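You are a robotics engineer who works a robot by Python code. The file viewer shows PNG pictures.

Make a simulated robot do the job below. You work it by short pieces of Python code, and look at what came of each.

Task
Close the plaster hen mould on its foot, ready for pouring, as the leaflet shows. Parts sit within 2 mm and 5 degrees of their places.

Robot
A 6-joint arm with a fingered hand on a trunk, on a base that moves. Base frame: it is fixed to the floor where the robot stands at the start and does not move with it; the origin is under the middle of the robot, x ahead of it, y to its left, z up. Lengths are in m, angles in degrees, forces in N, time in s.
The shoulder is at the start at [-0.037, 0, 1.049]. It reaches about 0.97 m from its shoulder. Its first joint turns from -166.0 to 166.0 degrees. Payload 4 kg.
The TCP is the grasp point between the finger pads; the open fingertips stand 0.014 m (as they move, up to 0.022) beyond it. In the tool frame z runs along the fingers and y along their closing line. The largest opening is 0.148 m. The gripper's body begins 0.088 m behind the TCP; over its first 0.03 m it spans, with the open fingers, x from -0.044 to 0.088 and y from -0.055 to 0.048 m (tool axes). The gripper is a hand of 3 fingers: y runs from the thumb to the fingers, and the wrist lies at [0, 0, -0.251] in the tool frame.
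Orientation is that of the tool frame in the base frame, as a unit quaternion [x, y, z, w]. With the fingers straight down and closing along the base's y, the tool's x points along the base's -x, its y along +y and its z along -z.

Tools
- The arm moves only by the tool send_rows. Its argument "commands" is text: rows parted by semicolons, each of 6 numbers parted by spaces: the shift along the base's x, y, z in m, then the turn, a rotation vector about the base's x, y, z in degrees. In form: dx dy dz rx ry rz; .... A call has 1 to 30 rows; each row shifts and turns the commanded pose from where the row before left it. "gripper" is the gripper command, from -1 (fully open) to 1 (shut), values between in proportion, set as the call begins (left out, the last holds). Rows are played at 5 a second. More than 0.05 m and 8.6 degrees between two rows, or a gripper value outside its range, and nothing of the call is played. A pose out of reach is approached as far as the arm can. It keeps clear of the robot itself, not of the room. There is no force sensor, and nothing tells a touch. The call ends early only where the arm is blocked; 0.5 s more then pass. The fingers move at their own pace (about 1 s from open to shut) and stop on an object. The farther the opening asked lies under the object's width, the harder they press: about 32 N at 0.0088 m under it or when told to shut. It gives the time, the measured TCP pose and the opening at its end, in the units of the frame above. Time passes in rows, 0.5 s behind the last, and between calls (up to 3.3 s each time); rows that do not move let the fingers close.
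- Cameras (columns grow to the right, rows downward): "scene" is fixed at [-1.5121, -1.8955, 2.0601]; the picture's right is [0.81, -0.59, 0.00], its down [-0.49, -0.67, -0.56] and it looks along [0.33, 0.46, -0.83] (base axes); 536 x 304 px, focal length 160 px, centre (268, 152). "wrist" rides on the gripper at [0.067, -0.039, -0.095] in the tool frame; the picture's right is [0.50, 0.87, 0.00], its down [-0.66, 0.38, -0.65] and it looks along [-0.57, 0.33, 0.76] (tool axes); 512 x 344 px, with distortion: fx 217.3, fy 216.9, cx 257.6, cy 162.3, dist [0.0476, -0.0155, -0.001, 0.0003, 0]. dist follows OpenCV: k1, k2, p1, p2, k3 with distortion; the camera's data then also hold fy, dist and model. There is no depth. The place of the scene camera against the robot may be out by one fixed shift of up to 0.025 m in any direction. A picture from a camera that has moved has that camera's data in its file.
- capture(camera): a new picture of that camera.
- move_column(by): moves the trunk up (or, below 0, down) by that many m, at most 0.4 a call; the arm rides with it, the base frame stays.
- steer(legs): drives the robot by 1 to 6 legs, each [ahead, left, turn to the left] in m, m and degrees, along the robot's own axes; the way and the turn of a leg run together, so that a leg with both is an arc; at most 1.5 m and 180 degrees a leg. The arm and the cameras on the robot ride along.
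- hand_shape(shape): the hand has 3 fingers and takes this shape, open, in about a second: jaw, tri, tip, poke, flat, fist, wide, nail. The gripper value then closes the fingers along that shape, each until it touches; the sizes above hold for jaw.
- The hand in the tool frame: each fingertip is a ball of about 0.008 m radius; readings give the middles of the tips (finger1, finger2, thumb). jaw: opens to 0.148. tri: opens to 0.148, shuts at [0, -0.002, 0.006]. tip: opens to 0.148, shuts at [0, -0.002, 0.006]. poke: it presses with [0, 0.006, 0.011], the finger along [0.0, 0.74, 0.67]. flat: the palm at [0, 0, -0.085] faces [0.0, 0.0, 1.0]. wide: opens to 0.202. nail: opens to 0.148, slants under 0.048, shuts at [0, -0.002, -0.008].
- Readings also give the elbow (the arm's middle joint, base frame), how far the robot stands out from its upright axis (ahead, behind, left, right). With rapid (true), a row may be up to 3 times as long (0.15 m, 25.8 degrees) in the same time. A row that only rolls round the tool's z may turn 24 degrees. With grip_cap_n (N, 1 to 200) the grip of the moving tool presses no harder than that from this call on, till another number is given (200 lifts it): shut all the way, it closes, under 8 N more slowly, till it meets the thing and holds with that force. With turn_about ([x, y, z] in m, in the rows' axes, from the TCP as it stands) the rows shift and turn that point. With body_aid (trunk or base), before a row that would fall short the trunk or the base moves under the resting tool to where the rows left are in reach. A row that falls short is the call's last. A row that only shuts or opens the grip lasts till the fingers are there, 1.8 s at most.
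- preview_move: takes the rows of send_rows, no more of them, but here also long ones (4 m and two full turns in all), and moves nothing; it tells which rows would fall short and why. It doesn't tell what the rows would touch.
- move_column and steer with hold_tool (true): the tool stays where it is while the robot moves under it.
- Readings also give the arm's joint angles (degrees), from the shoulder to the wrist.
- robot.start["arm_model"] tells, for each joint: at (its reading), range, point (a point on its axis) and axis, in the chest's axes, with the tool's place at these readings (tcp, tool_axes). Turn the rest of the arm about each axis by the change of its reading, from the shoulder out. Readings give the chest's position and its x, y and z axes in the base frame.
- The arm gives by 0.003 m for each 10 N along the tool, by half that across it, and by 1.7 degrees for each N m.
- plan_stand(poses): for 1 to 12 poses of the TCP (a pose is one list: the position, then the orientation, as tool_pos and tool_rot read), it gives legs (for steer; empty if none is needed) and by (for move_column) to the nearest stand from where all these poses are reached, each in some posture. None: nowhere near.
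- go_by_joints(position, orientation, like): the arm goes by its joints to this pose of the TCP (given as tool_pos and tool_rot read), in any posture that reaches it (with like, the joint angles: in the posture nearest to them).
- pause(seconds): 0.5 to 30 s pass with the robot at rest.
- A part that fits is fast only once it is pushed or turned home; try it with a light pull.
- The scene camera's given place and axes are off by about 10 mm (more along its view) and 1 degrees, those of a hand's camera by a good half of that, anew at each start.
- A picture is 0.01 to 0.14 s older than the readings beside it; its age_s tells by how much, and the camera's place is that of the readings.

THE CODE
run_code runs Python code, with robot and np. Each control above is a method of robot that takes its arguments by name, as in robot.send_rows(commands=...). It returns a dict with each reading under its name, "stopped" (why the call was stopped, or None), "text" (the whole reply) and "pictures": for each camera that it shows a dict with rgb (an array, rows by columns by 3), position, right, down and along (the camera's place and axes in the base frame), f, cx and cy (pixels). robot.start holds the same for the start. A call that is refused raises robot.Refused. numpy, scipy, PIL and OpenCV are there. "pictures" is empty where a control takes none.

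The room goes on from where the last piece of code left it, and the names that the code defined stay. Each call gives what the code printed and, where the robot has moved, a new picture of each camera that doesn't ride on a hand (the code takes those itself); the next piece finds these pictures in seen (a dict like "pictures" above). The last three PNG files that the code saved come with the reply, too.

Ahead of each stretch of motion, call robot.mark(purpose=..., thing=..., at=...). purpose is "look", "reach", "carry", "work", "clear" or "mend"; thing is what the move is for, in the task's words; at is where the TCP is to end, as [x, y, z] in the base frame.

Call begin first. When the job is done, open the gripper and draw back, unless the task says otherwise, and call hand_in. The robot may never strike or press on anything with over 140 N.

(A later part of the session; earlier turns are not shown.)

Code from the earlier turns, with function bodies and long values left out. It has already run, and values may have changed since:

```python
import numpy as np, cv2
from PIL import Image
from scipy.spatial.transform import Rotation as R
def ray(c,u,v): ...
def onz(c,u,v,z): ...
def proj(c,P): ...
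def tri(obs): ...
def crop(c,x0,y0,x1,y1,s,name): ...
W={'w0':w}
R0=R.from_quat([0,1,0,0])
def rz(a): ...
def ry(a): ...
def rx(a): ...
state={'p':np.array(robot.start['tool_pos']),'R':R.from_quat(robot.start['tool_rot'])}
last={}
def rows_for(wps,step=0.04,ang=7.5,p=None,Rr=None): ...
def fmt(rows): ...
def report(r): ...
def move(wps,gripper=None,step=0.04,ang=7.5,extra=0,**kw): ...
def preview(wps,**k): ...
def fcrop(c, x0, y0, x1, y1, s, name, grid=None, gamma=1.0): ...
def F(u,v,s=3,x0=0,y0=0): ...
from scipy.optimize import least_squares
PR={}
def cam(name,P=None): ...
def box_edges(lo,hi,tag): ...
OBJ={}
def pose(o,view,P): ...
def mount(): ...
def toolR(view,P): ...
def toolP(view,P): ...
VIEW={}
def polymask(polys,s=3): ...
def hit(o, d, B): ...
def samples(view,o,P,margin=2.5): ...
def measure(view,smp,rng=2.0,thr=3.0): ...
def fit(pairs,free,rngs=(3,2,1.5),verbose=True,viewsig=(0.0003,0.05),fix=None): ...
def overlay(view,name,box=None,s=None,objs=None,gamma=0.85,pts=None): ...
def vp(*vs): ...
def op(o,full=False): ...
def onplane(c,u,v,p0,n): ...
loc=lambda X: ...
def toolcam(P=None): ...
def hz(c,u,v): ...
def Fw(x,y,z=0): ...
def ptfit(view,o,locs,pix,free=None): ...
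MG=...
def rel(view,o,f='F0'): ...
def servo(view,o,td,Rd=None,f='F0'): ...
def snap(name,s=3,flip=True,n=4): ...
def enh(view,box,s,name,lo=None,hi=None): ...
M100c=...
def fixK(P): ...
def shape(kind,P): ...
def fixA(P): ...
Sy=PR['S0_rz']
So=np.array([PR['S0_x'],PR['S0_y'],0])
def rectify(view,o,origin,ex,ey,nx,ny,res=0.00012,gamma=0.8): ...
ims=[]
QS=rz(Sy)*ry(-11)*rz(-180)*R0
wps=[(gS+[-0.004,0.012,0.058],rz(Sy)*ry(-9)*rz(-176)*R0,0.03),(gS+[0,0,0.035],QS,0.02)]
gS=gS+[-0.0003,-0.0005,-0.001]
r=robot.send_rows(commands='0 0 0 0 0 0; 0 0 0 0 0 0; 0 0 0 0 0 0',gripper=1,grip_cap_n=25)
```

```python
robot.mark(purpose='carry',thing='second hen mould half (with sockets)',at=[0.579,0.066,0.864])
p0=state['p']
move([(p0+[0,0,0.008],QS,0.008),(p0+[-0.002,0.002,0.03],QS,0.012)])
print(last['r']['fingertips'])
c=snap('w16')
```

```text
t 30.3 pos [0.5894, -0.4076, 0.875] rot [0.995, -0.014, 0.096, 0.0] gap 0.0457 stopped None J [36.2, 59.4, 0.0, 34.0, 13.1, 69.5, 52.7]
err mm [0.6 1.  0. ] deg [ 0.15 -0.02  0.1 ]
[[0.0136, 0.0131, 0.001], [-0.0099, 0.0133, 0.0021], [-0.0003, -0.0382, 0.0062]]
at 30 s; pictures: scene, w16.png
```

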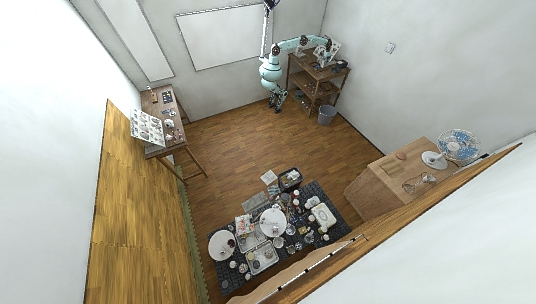

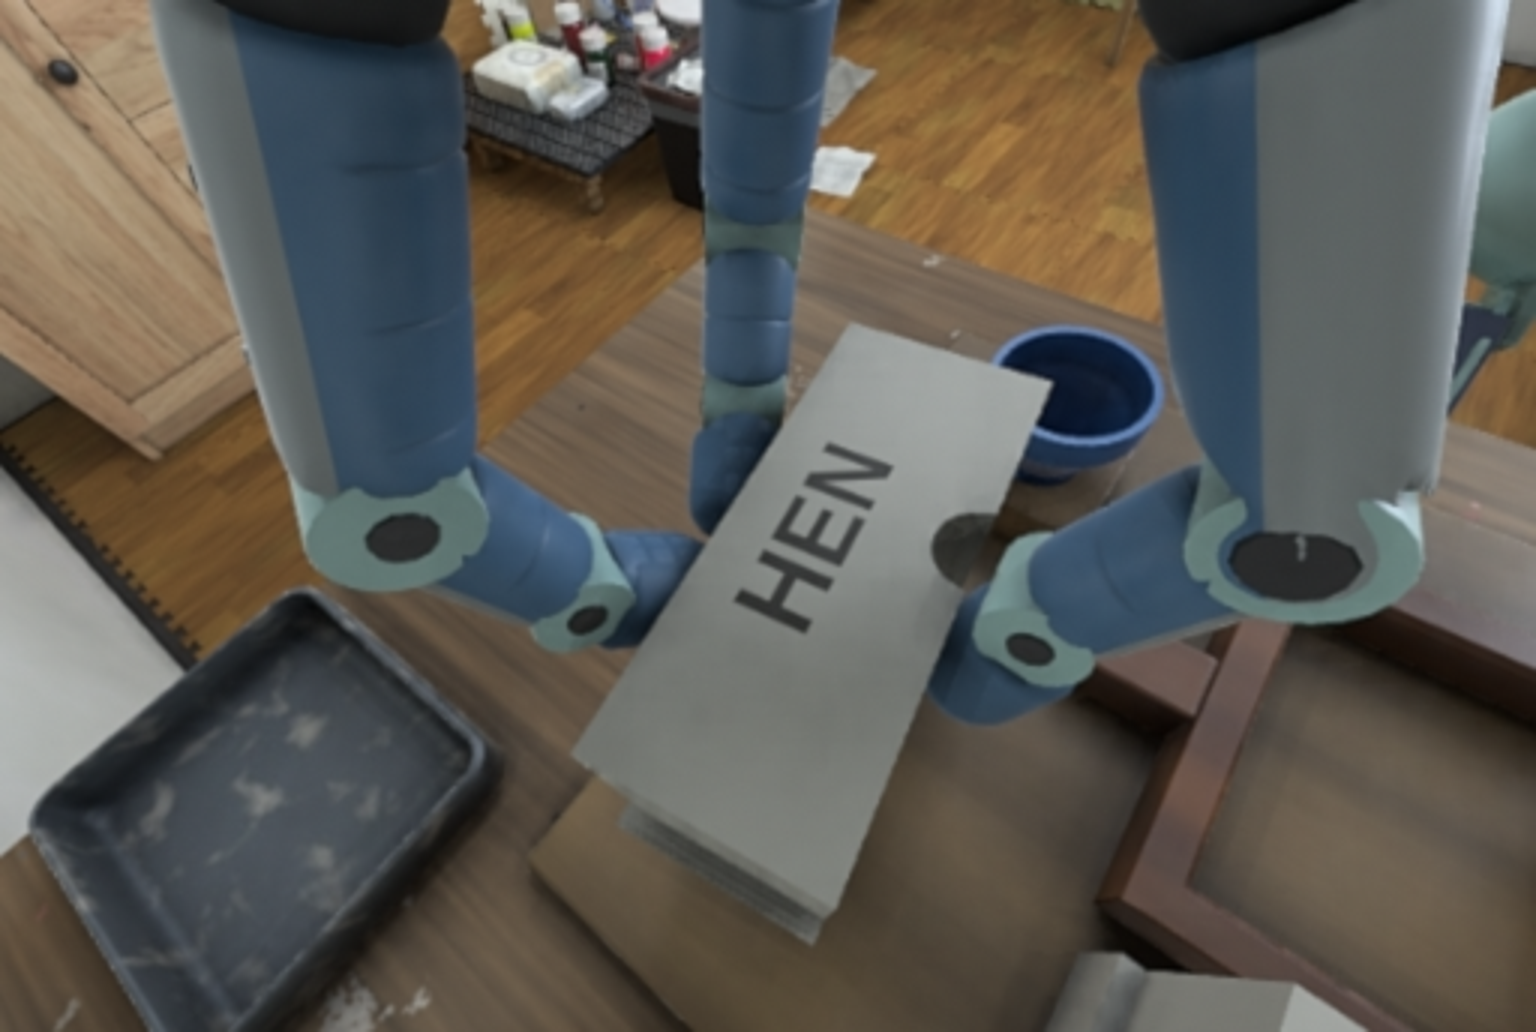

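```python
OBJ['S6']=('S','tool')
t,Q=pose('S1','w15',PR);T=toolR('w15',PR)*R0.inv()
PR.update(zip(op('S6',True),np.r_[T.inv().apply(t-toolP('w15',PR)),(T.inv()*Q).as_euler('xyz',degrees=True)]))
print([round(PR[k],4) for k in op('S6',True)])
a,t_,h=PR['ha'],PR['ht'],PR['hh']
ptfit('w16','S6',[(a,-t_,h),(-a,-t_,h),(-a,0,h),(a,0,h)],[F(573,754),F(851,323),F(1053,383),F(838,908)])
VIEW['w16']=dict(objs=['S6'],mask=MG,only={'S6':['u:x-z+','u:x+z+','u:y-z+','u:y+z+','l:x+z-']})
fit([('w16','S6')],op('S6',True),rngs=(2,1.5,1.5))
VIEW['w16']['only']={};overlay('w16','a.png')
t,Q=pose('S6','w16',PR);print(t,Q.as_euler('xyz',degrees=True))
p1,Q1=servo('w16','S6',[0.0006,-0.040,0.016]);print(p1,(Q1*R0.inv()).as_euler('xyz',degrees=True))
wps=[(np.array([0.578,-0.402,0.925]),QS,0.026),(np.array([0.562,-0.375,0.948]),QS,0.035),(np.array([0.555,-0.30,0.953]),QS,0.038),(np.array([0.56,-0.17,0.95]),Q1,0.038),(np.array([p1[0],-0.02,0.91]),Q1,0.038),(p1+[0,-0.022,0.006],Q1,0.03),(p1,Q1,0.012)]
preview(wps)
```

```text
[np.float64(0.0188), np.float64(-0.0332), np.float64(-0.0723), np.float64(-0.0997), np.float64(11.0197), np.float64(179.8837)]
{'S6_x': np.float64(0.017), 'S6_y': np.float64(-0.0322), 'S6_z': np.float64(-0.074), 'S6_rx': np.float64(-1.6897), 'S6_ry': np.float64(10.7576), 'S6_rz': np.float64(181.568)} res [-0.1  0.1  0.1  0.  -0.  -0.   0.  -0.1]
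S6_x=0.0163(0.0002) S6_y=-0.0327(0.0006) S6_z=-0.0733(0.0002) S6_rx=-1.2824(0.4003) S6_ry=10.6189(0.1282) S6_rz=181.4729(0.0638)
('w16', 'S6') n 213 mad 0.10 
a.png w16 [177, 95, 362, 327] 4
[ 0.58531704 -0.3766665   0.79999209] [-1.4507519  -0.34276783 -0.19104427]
[0.57762785 0.06040333 0.87726053] [ -1.46631606  10.61571193 176.07328823]
every row is in reach
fingertips at the last pose, as now bent (base frame): [[0.59, 0.047, 0.878], [0.568, 0.049, 0.873], [0.581, 0.099, 0.872]]
at 30 s; pictures: scene, a.png
```

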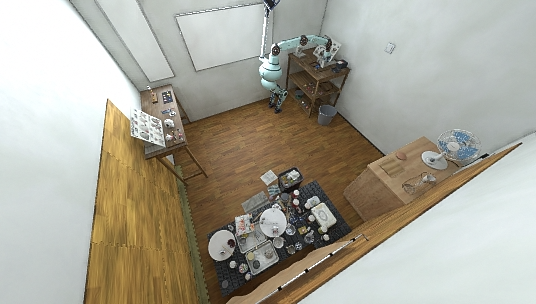

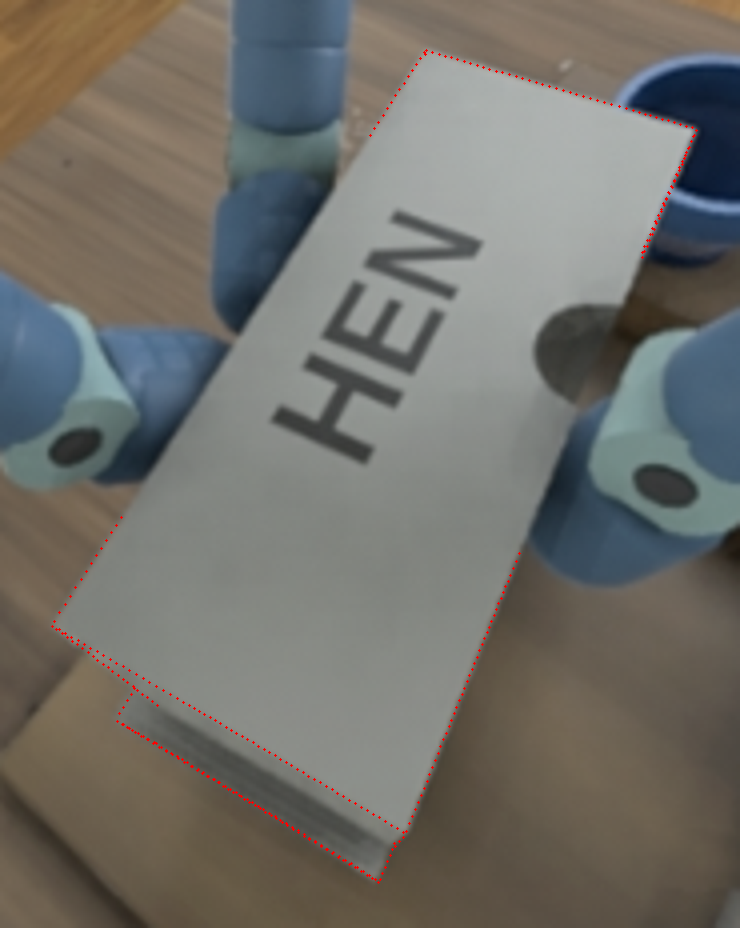

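```python
move(wps,ang=6)
print(last['r']['fingertips'])
c=snap('w17')
```

```text
t 34.7 pos [0.5783, 0.0633, 0.8763] rot [0.995, -0.035, 0.093, -0.01] gap 0.0466 stopped None J [-6.1, 30.9, 0.0, 86.8, -2.0, 41.3, 101.3]
err mm [ 0.7  2.9 -1. ] deg [ 0.07 -0.01 -0.23]
[[0.014, 0.0118, 0.0023], [-0.0105, 0.0124, 0.0026], [0.0004, -0.0396, 0.006]]
at 35 s; pictures: scene, w17.png
```

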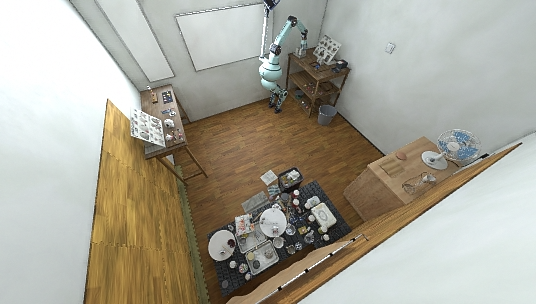

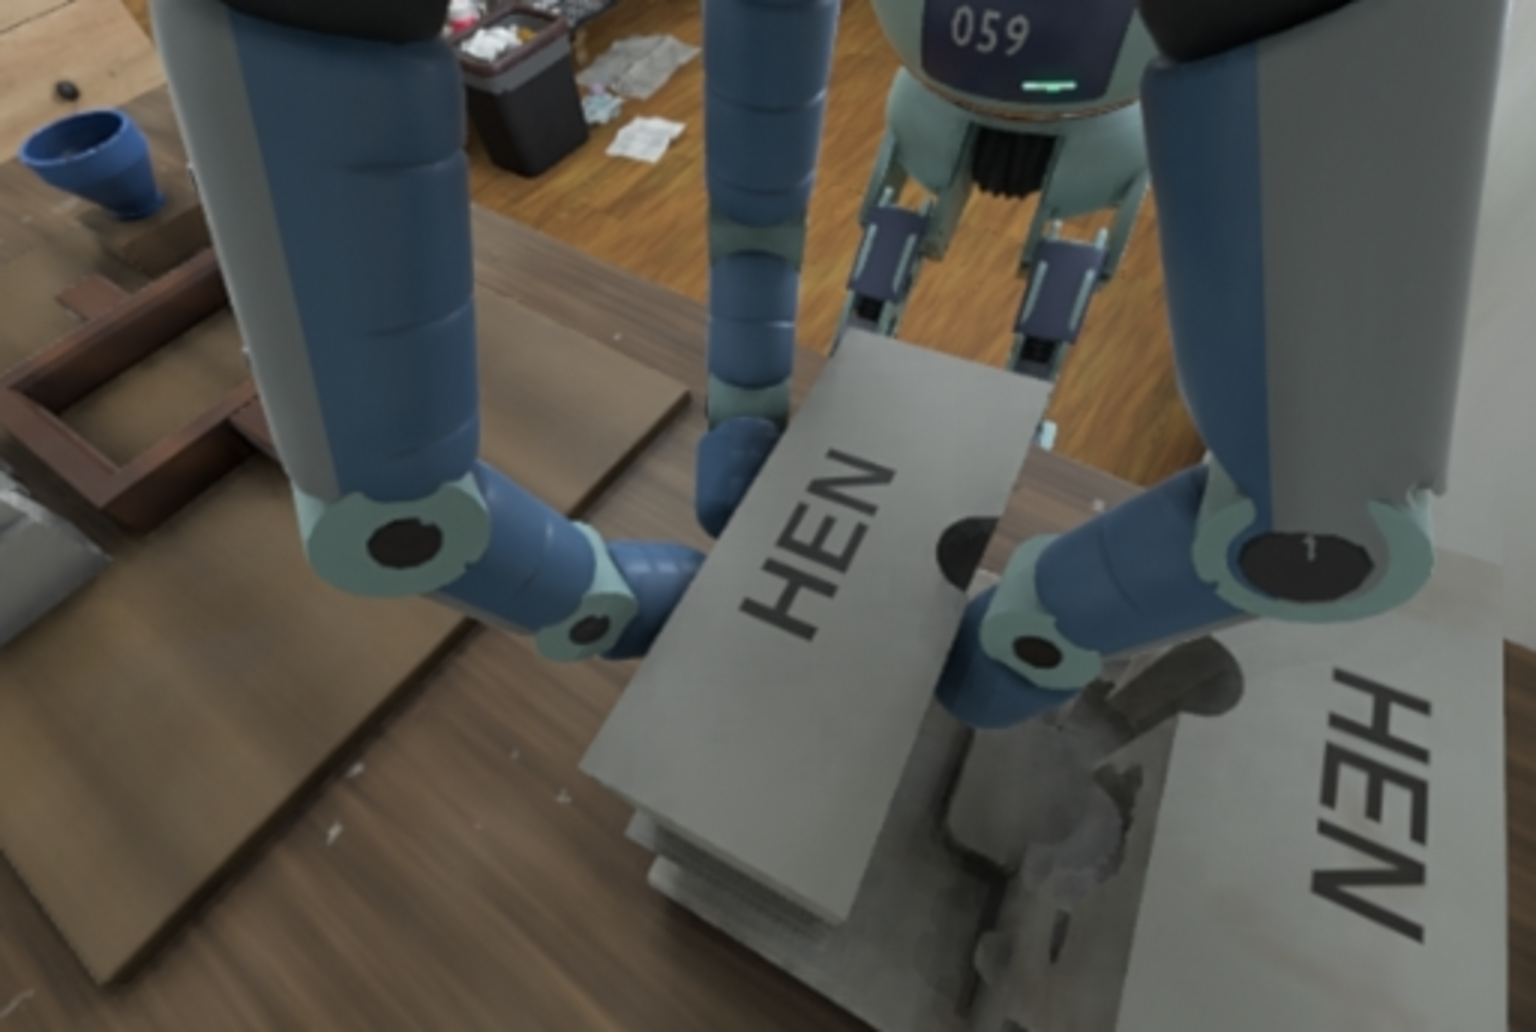

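```python
ptfit('w17','S6',[(a,-t_,h),(-a,-t_,h),(-a,0,h),(a,0,h)],[F(581,765),F(852,328),F(1054,385),F(845,918)])
VIEW['w17']=dict(objs=['F0','K1','S6'],mask=MG,only={'S6':['u:x-z+','u:x+z+','u:y-z+','u:y+z+'],'K1':['u:y-z+','u:y+z+','u:x+z+'],'F0':['f:x+z+','f:y-z+','b:x+z+','b:y-z+']})
fit([('w17','S6')],op('S6',True),rngs=(2,1.5,1.5))
rel('w17','S6')
fit([('w17','F0'),('w17','K1')],vp('w17'),rngs=(4,2,1.5),viewsig=(0.001,0.15))
print({k:round(float(PR[k]),4) for k in vp('w17')})
rel('w17','S6');rel('w17','S6','K1')
only=VIEW['w17'].pop('only');overlay('w17','a.png');VIEW['w17']['only']=only
tc=toolcam()
for nm,(u,v) in dict(mid=(1308,567),dist=(1037,652)).items():
    X=onplane(tc,*F(u,v),[0.0105,0,0],np.array([1,0,0]));print(nm,X.round(4))
for u,v in [(1100,665),(1095,682),(1060,690),(1020,722),(980,728),(940,690),(980,620)]:
    print((u,v),onplane(tc,*F(u,v),[0.0105,0,0],np.array([1,0,0])).round(4))
```

```text
{'S6_x': np.float64(0.0179), 'S6_y': np.float64(-0.034), 'S6_z': np.float64(-0.0746), 'S6_rx': np.float64(-0.93), 'S6_ry': np.float64(11.5487), 'S6_rz': np.float64(181.9953)} res [ 0.  -0.1  0.3  0.  -0.3 -0.1 -0.   0.1]
S6_x=0.0169(0.0003) S6_y=-0.0338(0.0007) S6_z=-0.0737(0.0002) S6_rx=-0.9818(0.4493) S6_ry=11.1880(0.1848) S6_rz=182.2993(0.0733)
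('w17', 'S6') n 181 mad 0.08 
S6 in F0 [  1.5 -38.   14.4] [0.09 0.43 0.62]

('w17', 'F0') n 63 mad 0.11 
('w17', 'K1') n 109 mad 0.06 
{'w17_x': -0.0, 'w17_y': 0.0013, 'w17_z': -0.0001, 'w17_rx': 0.0333, 'w17_ry': 0.0464, 'w17_rz': -0.0944}
S6 in F0 [  1.3 -36.5  14.3] [0.12 0.48 0.52]
S6 in K1 [  0.5 -36.5  14.3] [0.12 0.48 0.6 ]
a.png w17 [180, 96, 512, 344] 4
mid [ 0.0105 -0.0629 -0.0464]
dist [ 0.0105 -0.0469 -0.0179]
(1100, 665) [ 0.0105 -0.054  -0.0206]
(1095, 682) [ 0.0105 -0.0548 -0.0169]
(1060, 690) [ 0.0105 -0.0519 -0.012 ]
(1020, 722) [ 0.0105 -0.05    0.0001]
(980, 728) [ 0.0105 -0.0455  0.0071]
(940, 690) [ 0.0105 -0.0375  0.0017]
(980, 620) [ 0.0105 -0.0387 -0.0195]
at 35 s; pictures: a.png
```

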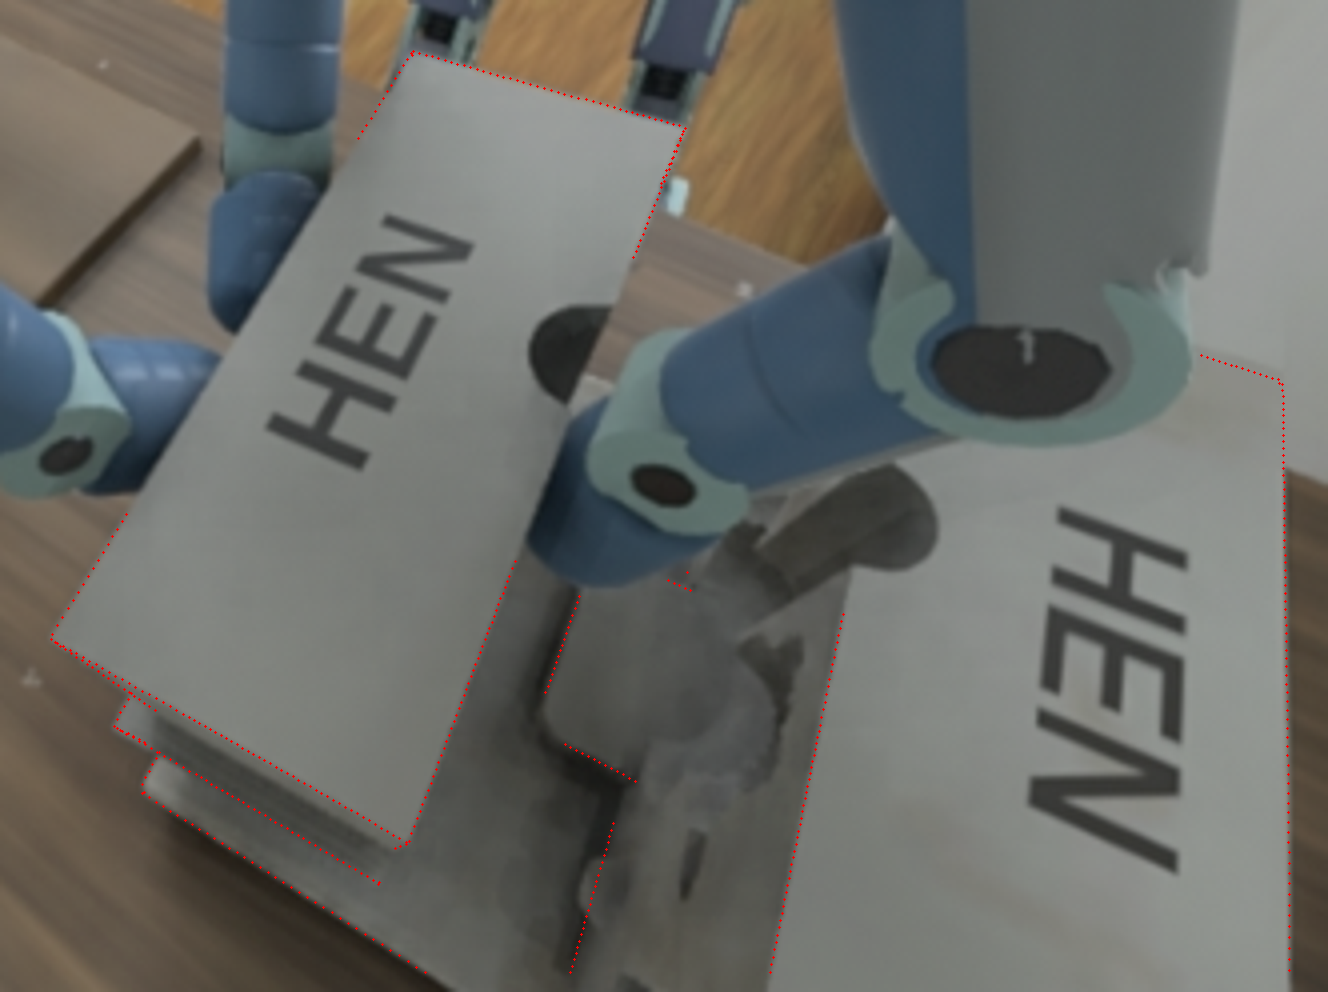

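```python
p1,Q1=servo('w17','S6',[0.0005,-0.0345,0.005]);p2,Q2=servo('w17','S6',[0.0005,-0.0345,-0.0008])
move([(p1,Q1,0.005),(p2,Q2,0.003)],ang=3)
c=snap('w18')
VIEW['w18']=dict(objs=['F0','K1','S6'],mask=MG,only=only)
fit([('w18','S6')],op('S6',True),rngs=(2,1.5,1.5))
fit([('w18','F0'),('w18','K1')],vp('w18'),rngs=(4,2,1.5),viewsig=(0.001,0.15))
print({k:round(float(PR[k]),4) for k in vp('w18')})
rel('w18','S6');rel('w18','S6','K1')
```

```text
t 35.7 pos [0.576, 0.0641, 0.8622] rot [0.995, -0.04, 0.096, -0.007] gap 0.0466 stopped None J [-6.5, 31.8, 0.0, 87.9, -3.1, 39.0, 102.9]
err mm [ 0.   1.5 -0. ] deg [-0.09  0.14 -0.31]
S6_x=0.0171(0.0003) S6_y=-0.0339(0.0007) S6_z=-0.0736(0.0002) S6_rx=-0.8985(0.4379) S6_ry=11.3596(0.1819) S6_rz=182.3320(0.0715)
('w18', 'S6') n 180 mad 0.06 

('w18', 'F0') n 63 mad 0.13 f:y-z+ 0.6
('w18', 'K1') n 53 mad 0.05 
{'w18_x': 0.0004, 'w18_y': 0.0009, 'w18_z': 0.0002, 'w18_rx': 0.0257, 'w18_ry': -0.0062, 'w18_rz': -0.117}
S6 in F0 [  0.1 -34.7   0. ] [-0.06  0.32  0.04]
S6 in K1 [ -0.6 -34.7   0. ] [-0.06  0.32  0.11]
at 36 s; pictures: scene, w18.png
```

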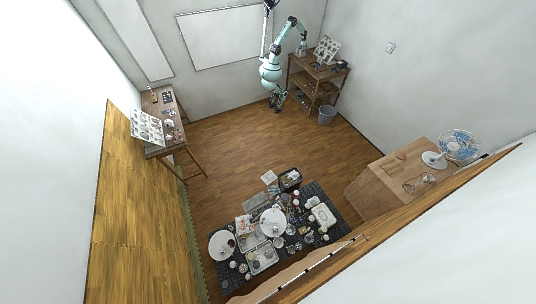

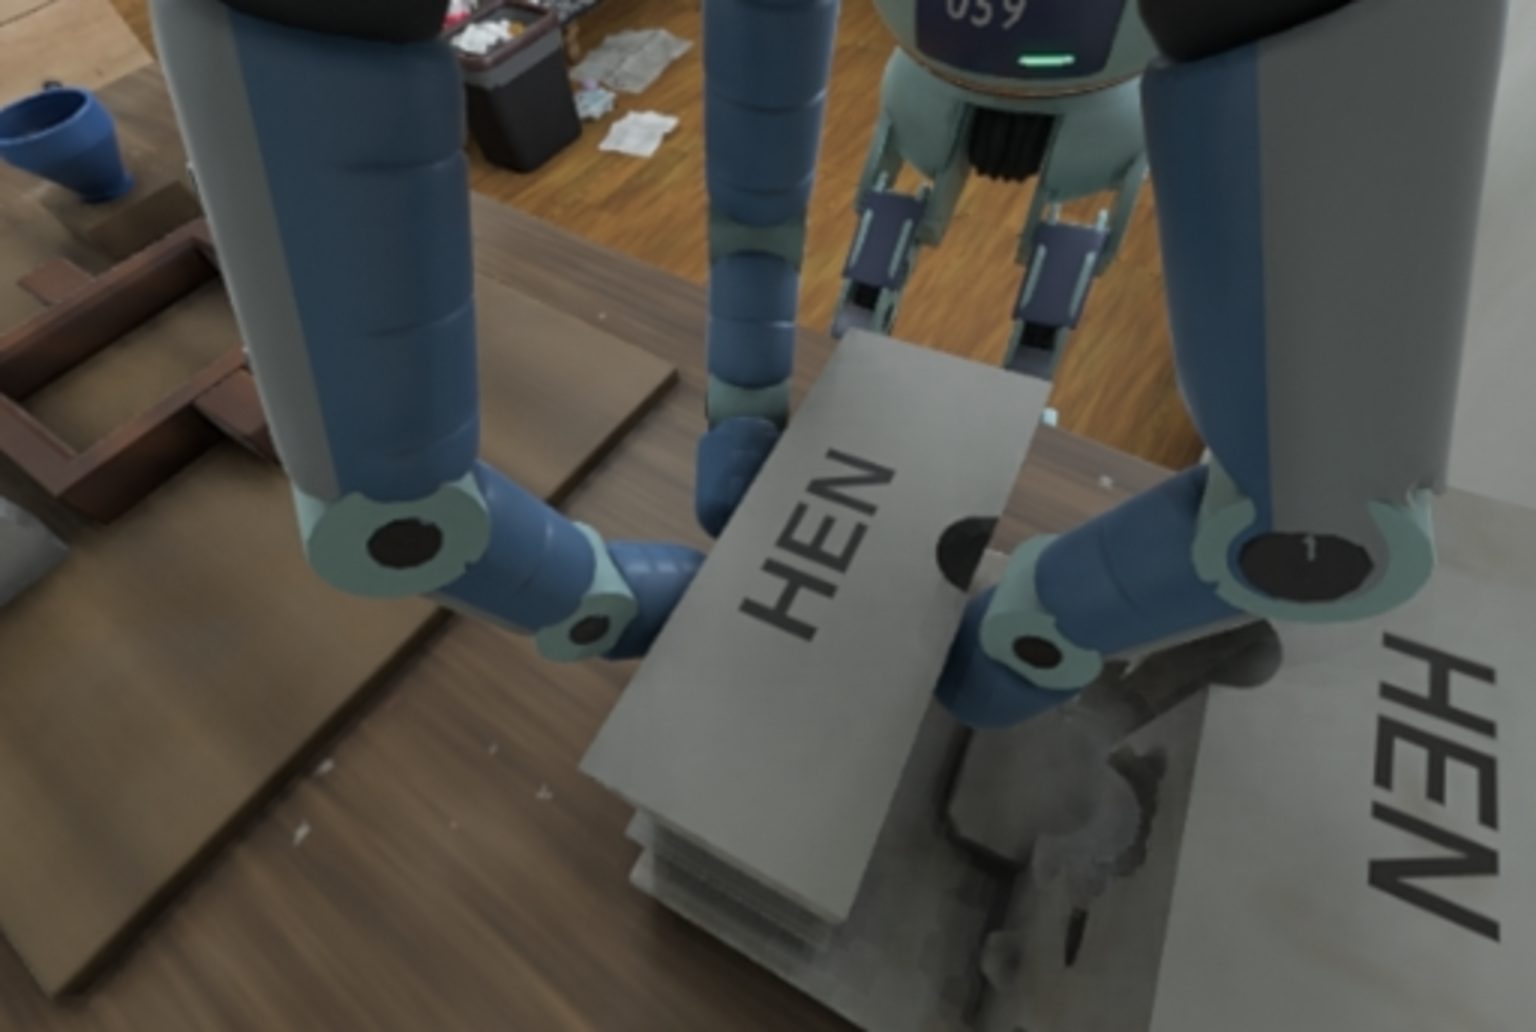

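```python
Fc=np.array([PR['F0_x'],PR['F0_y'],PR['F0_z']]);Fy=PR['F0_rz']
ERR=np.array([0.0003,0.0022,0.0002])   # reached minus commanded around here
def pushpose(th,y,z,lean=0,x=0.0003,rr=0.046):
    Q=rz(Fy)*rx(th)*ry(-lean)*rz(-180)*R0
    return Fw(x,y,z)-Q.apply([0,rr/2,0.006])-ERR,Q
cur=rz(-Fy).apply(toolP('w18',PR)+toolR('w18',PR).apply([0,0.023,0.006])-Fc);print(cur)
wp1=[pushpose(12,-0.0905,0.081,9,x=0.004),pushpose(30,-0.094,0.074,4,x=0.002),pushpose(46,-0.095,0.057,0),pushpose(58,-0.091,0.044,0)]
wp2=[pushpose(58,-0.056,0.044,0)]
r=preview(wp1+wp2)
for p_,Q_ in wp1+wp2: print([ (rz(-Fy).apply(p_+ERR+Q_.apply(v)-Fc)*1000).round(0).tolist() for v in([0.04,0.023,0.006],[-0.04,0.023,0.006],[0,-0.046,0.006],[0,-0.052,-0.017],[0.067,-0.039,-0.095],[0,0,-0.251])])
# joint angles from the arm model
am=robot.start['arm_model']
def fk(J):
    p=np.array(am['tcp']);A=np.array(am['tool_axes']).T
    for i in range(6,-1,-1):
        if np.linalg.norm(am['axis'][i])==0: continue
        Ri=R.from_rotvec(np.array(am['axis'][i])*(J[i]-am['at'][i]),degrees=True);o=np.array(am['point'][i])
        p=o+Ri.apply(p-o);A=Ri.as_matrix()@A
    C=np.array(last['r']['chest axes']).T
    return np.array(last['r']['chest position'])+C@p,R.from_matrix(C@A)
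def ik(p,Q,J0):
    idx=[0,1,3,4,5,6]
    def res(x):
        J=np.zeros(7);J[idx]=x;pp,QQ=fk(J);return np.r_[(pp-p)*100,(QQ*Q.inv()).as_rotvec()*10]
    s=least_squares(res,np.array(J0)[idx]);J=np.zeros(7);J[idx]=s.x;return J,s.cost
J=last['r']['joint angles'];print(fk(J)[0])
for p_,Q_ in wp1+wp2:
    J,cst=ik(p_,Q_,J);print(J.round(0),round(cst,4))
```

```text
[ 0.0017368  -0.09321094  0.06837068]
every row is in reach
fingertips at the last pose, as now bent (base frame): [[0.588, 0.079, 0.842], [0.564, 0.08, 0.842], [0.575, 0.11, 0.884]]
[[44.0, -92.0, 87.0], [-36.0, -89.0, 75.0], [4.0, -23.0, 95.0], [0.0, -22.0, 119.0], [54.0, -53.0, 202.0], [-36.0, -121.0, 334.0]]
[[42.0, -95.0, 76.0], [-38.0, -93.0, 72.0], [2.0, -34.0, 108.0], [0.0, -41.0, 131.0], [62.0, -93.0, 196.0], [-16.0, -202.0, 308.0]]
[[40.0, -95.0, 57.0], [-40.0, -95.0, 57.0], [0.0, -47.0, 107.0], [0.0, -59.0, 127.0], [67.0, -125.0, 172.0], [0.0, -264.0, 252.0]]
[[40.0, -91.0, 44.0], [-40.0, -91.0, 44.0], [0.0, -54.0, 103.0], [0.0, -71.0, 120.0], [67.0, -144.0, 150.0], [0.0, -297.0, 200.0]]
[[40.0, -56.0, 44.0], [-40.0, -56.0, 44.0], [0.0, -19.0, 103.0], [0.0, -36.0, 120.0], [67.0, -109.0, 150.0], [0.0, -262.0, 200.0]]
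[0.57574982 0.06427519 0.86228245]
[-1. 31.  0. 86. 16. 43. 83.] 0.0
[ 7. 36.  0. 81. 39. 57. 63.] 0.0
[12. 45.  0. 75. 51. 71. 53.] 0.0
[15. 51.  0. 72. 60. 79. 46.] 0.0
[12. 50.  0. 74. 62. 76. 46.] 0.0
at 36 s; pictures: scene
```

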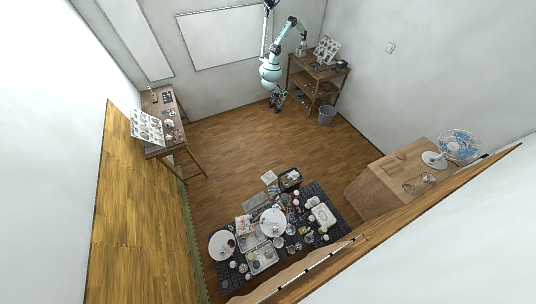

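```python
robot.mark(purpose='clear',thing='second hen mould half',at=wp1[0][0].tolist())
r=robot.send_rows(commands='0 0 0 0 0 0',gripper=-0.03);report(r);print(r['fingertips'])
c=snap('w19')
```

```text
t 37.0 pos [0.576, 0.0639, 0.8618] rot [0.995, -0.04, 0.096, -0.008] gap 0.0764 stopped None J [-6.4, 31.9, 0.0, 87.9, -2.9, 39.0, 102.8]
[[0.038, 0.0232, 0.0058], [-0.0393, 0.0228, 0.0056], [0.0, -0.0467, 0.006]]
at 37 s; pictures: scene, w19.png
```

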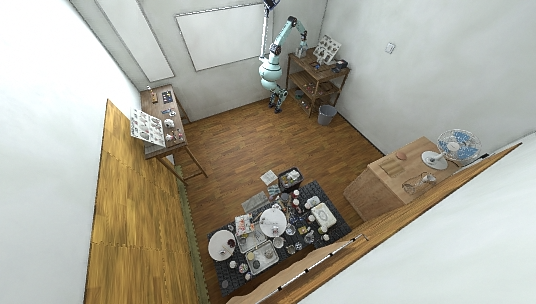

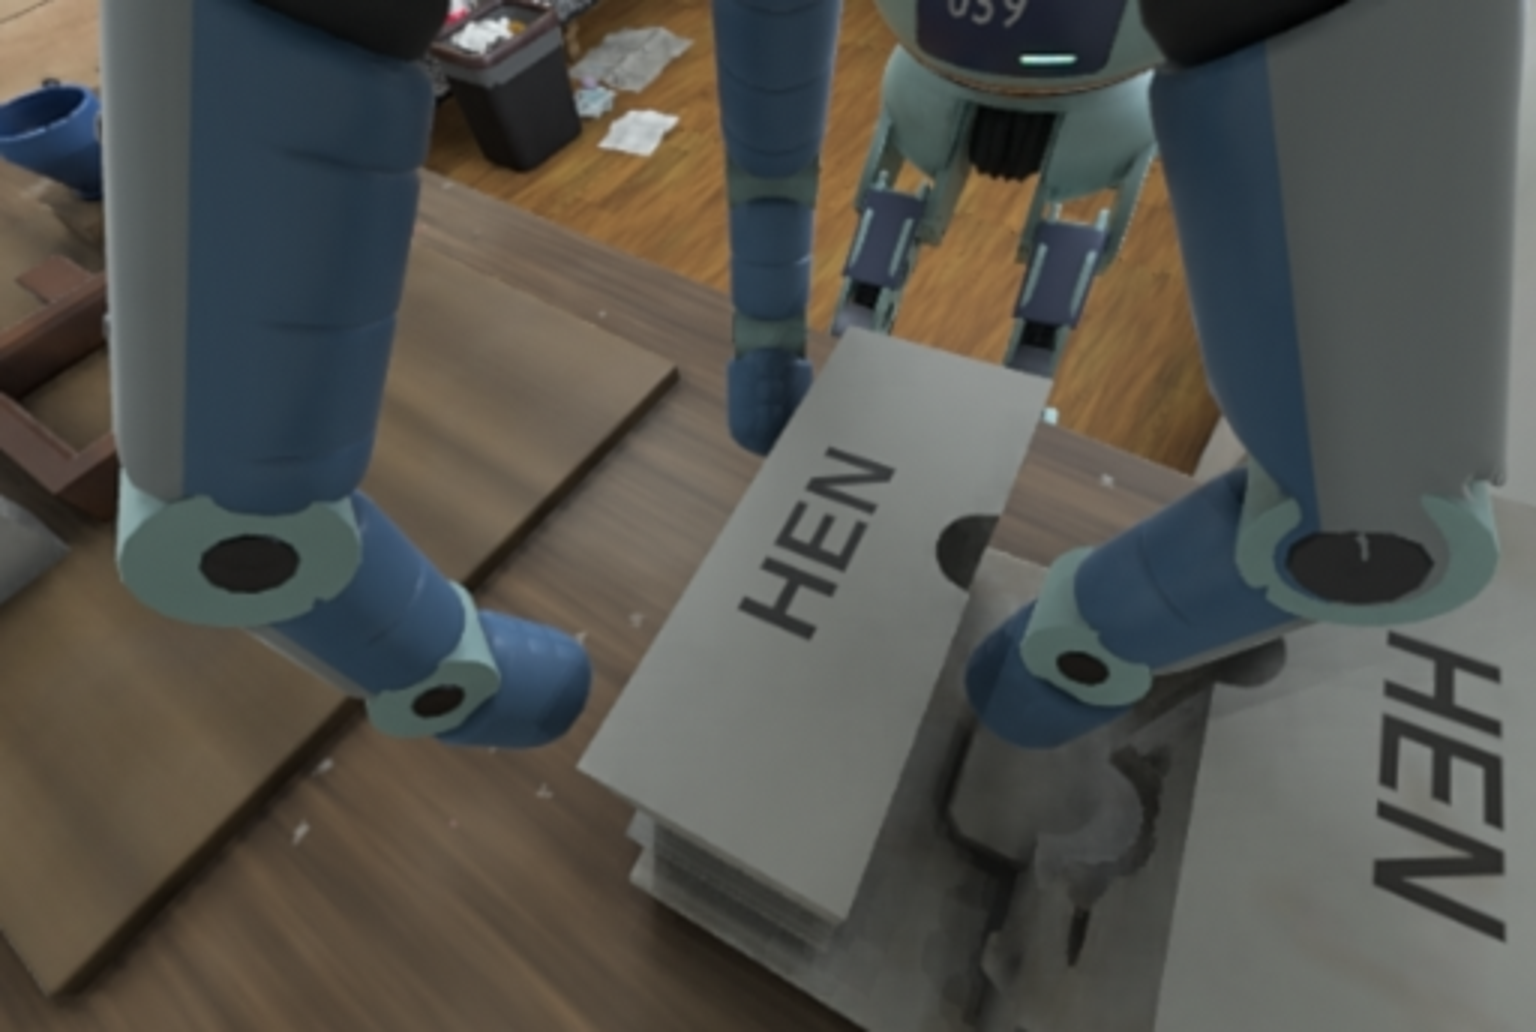

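```python
wp1[0]=pushpose(12,-0.0915,0.082,9,x=0.003)
robot.mark(purpose='reach',thing='back of the second hen mould half',at=wp1[-1][0].tolist())
move(wp1,step=0.012,ang=6.5)
c=snap('w20')
```

```text
t 39.4 pos [0.5735, 0.0495, 0.8537] rot [0.875, -0.015, 0.01, -0.484] gap 0.0757 stopped None J [15.1, 51.3, 0.0, 71.9, 60.2, 78.6, 45.7]
err mm [0.8 1.3 0.1] deg [-0.11 -0.17  0.09]
at 39 s; pictures: scene, w20.png
```

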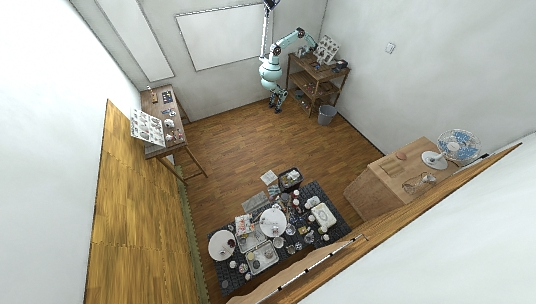

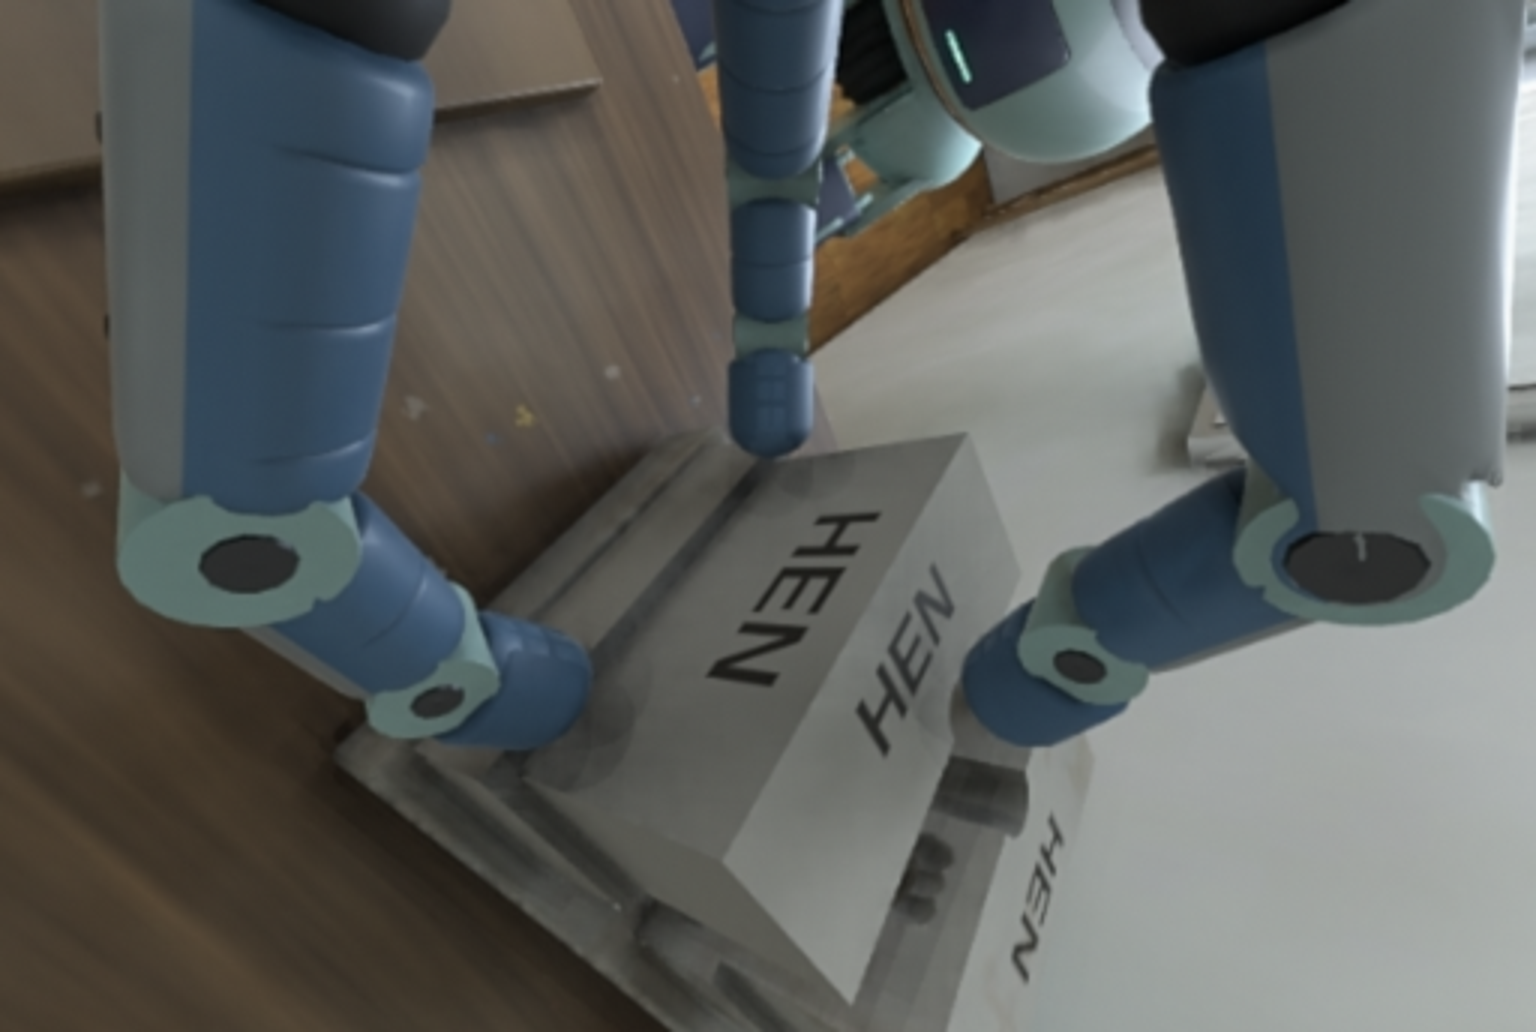

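```python
M76=polymask([[(100,0),(450,0),(435,130),(365,490),(480,610),(585,640),(595,690),(550,750),(420,745),(365,715),(235,630),(115,575)],[(712,0),(840,0),(815,440),(770,460),(726,430)],[(1140,0),(1536,0),(1500,580),(1400,630),(1310,630),(1150,680),(1060,748),(1000,745),(960,690),(1050,560),(1240,460),(1200,360),(1150,90)]])
OBJ['S2']=('S',None)
t,Q=pose('S6','w18',PR);PR.update(S2_x=t[0],S2_y=t[1],S2_z=PR['F0_z'],S2_rz=Fy)
onlyP={'F0':['f:x+z-','f:y-z-','f:x+y-','f:x+z+'],'S2':['u:x-z+','u:x+z+','u:y-z+','u:y+z+','u:x-y-','u:x+y-','u:x+y+'],'K1':['u:y-z+','u:y+z+','u:x-z+']}
VIEW['w20']=dict(objs=['F0','K1','S2'],mask=M76,only=onlyP)
fit([('w20','F0'),('w20','K1'),('w20','S2')],vp('w20')+['S2_x','S2_y','S2_rz'],rngs=(4,2,1.5),viewsig=(0.001,0.15))
print({k:round(float(PR[k]),4) for k in vp('w20')});rel('w20','S2')
def tips(view,f='F0'):
    tf,Qf=pose(f,view,PR);print('tips in foot',(Qf.inv().apply(toolP(view,PR)+toolR(view,PR).apply(W[view]['tips'])-tf)*1000).round(1).tolist())
tips('w20')
overlay('w20','a.png')
```

```text
S2_x=0.5747(0.0001) S2_y=0.0993(0.0002) S2_rz=-2.1224(0.1189)
('w20', 'F0') n 183 mad 0.27 f:x+y- 0.5 f:x+z- 0.8
('w20', 'K1') n 47 mad 0.06 u:x-z+ 0.9
('w20', 'S2') n 276 mad 0.06 
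{'w20_x': -0.0004, 'w20_y': 0.0012, 'w20_z': 0.0009, 'w20_rx': -0.0984, 'w20_ry': -0.091, 'w20_rz': -0.003}
S2 in F0 [  0.2 -34.9   0. ] [0.   0.   0.02]
tips in foot [[37.1, -92.7, 43.0], [-39.1, -92.6, 42.5], [-1.2, -55.6, 102.0]]
a.png w20 [96, 131, 376, 344] 5
at 39 s; pictures: a.png
```

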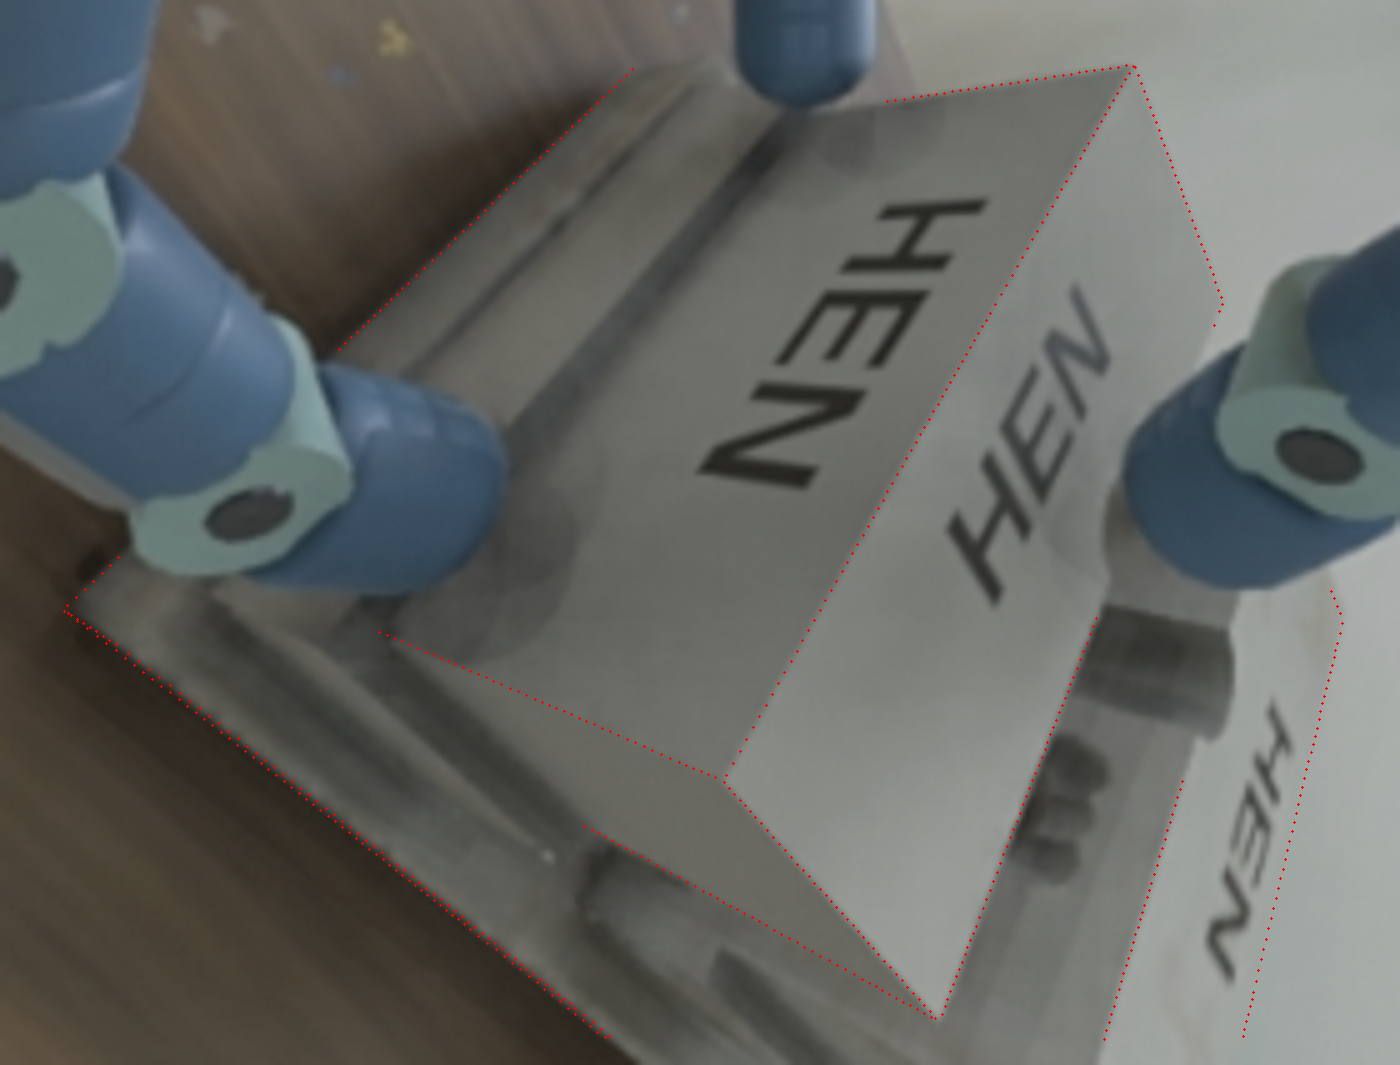

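```python
pa=state['p']+rz(Fy).apply([0.0003,0.0345,0])
robot.mark(purpose='work',thing='second hen mould half, pushed home against the first',at=(pa+rz(Fy).apply([0,0.009,0])).tolist())
move([(pa,state['R'],0.0035)])
def meas(v,dy,K='K1'):
    PR['S2_y']+=dy*np.cos(np.radians(Fy));PR['S2_x']-=dy*np.sin(np.radians(Fy))
    VIEW[v]=dict(objs=['F0',K,'S2'],mask=M76,only=onlyP)
    fit([(v,'S2')],['S2_x','S2_y','S2_rz'],rngs=(5,3,1.5),verbose=False)
    fit([(v,'F0'),(v,K),(v,'S2')],vp(v)+['S2_x','S2_y','S2_rz'],rngs=(3,2,1.5),viewsig=(0.001,0.15))
    print({k:round(float(PR[k]),4) for k in vp(v)});rel(v,'S2');rel(v,'S2',K);tips(v);overlay(v,'a.png')
c=snap('w21');meas('w21',0.027)
```

```text
t 41.7 pos [0.5753, 0.0809, 0.8536] rot [0.875, -0.015, 0.01, -0.484] gap 0.0766 stopped None J [12.1, 50.2, 0.0, 74.0, 61.8, 75.8, 46.1]
err mm [ 1.  -1.7 -0. ] deg [-0.11 -0.17  0.09]
S2_x=0.5756(0.0000) S2_y=0.1281(0.0001) S2_rz=-2.0627(0.0829)
S2_x=0.5751(0.0001) S2_y=0.1275(0.0001) S2_rz=-2.0797(0.0897)
('w21', 'F0') n 235 mad 0.34 f:x+y- 1.1 f:x+z- 0.8
('w21', 'K1') n 54 mad 0.07 
('w21', 'S2') n 306 mad 0.05 
{'w21_x': -0.0008, 'w21_y': 0.0001, 'w21_z': -0.0004, 'w21_rx': -0.101, 'w21_ry': -0.0844, 'w21_rz': -0.0106}
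S2 in F0 [-0.5 -6.8  0. ] [0.   0.   0.07]
S2 in K1 [-1.3 -6.7  0. ] [0.   0.   0.14]
tips in foot [[37.8, -58.4, 43.2], [-41.1, -58.8, 42.3], [-1.5, -21.6, 101.8]]
a.png w21 [51, 102, 360, 344] 4
at 42 s; pictures: scene, w21.png, a.png
```

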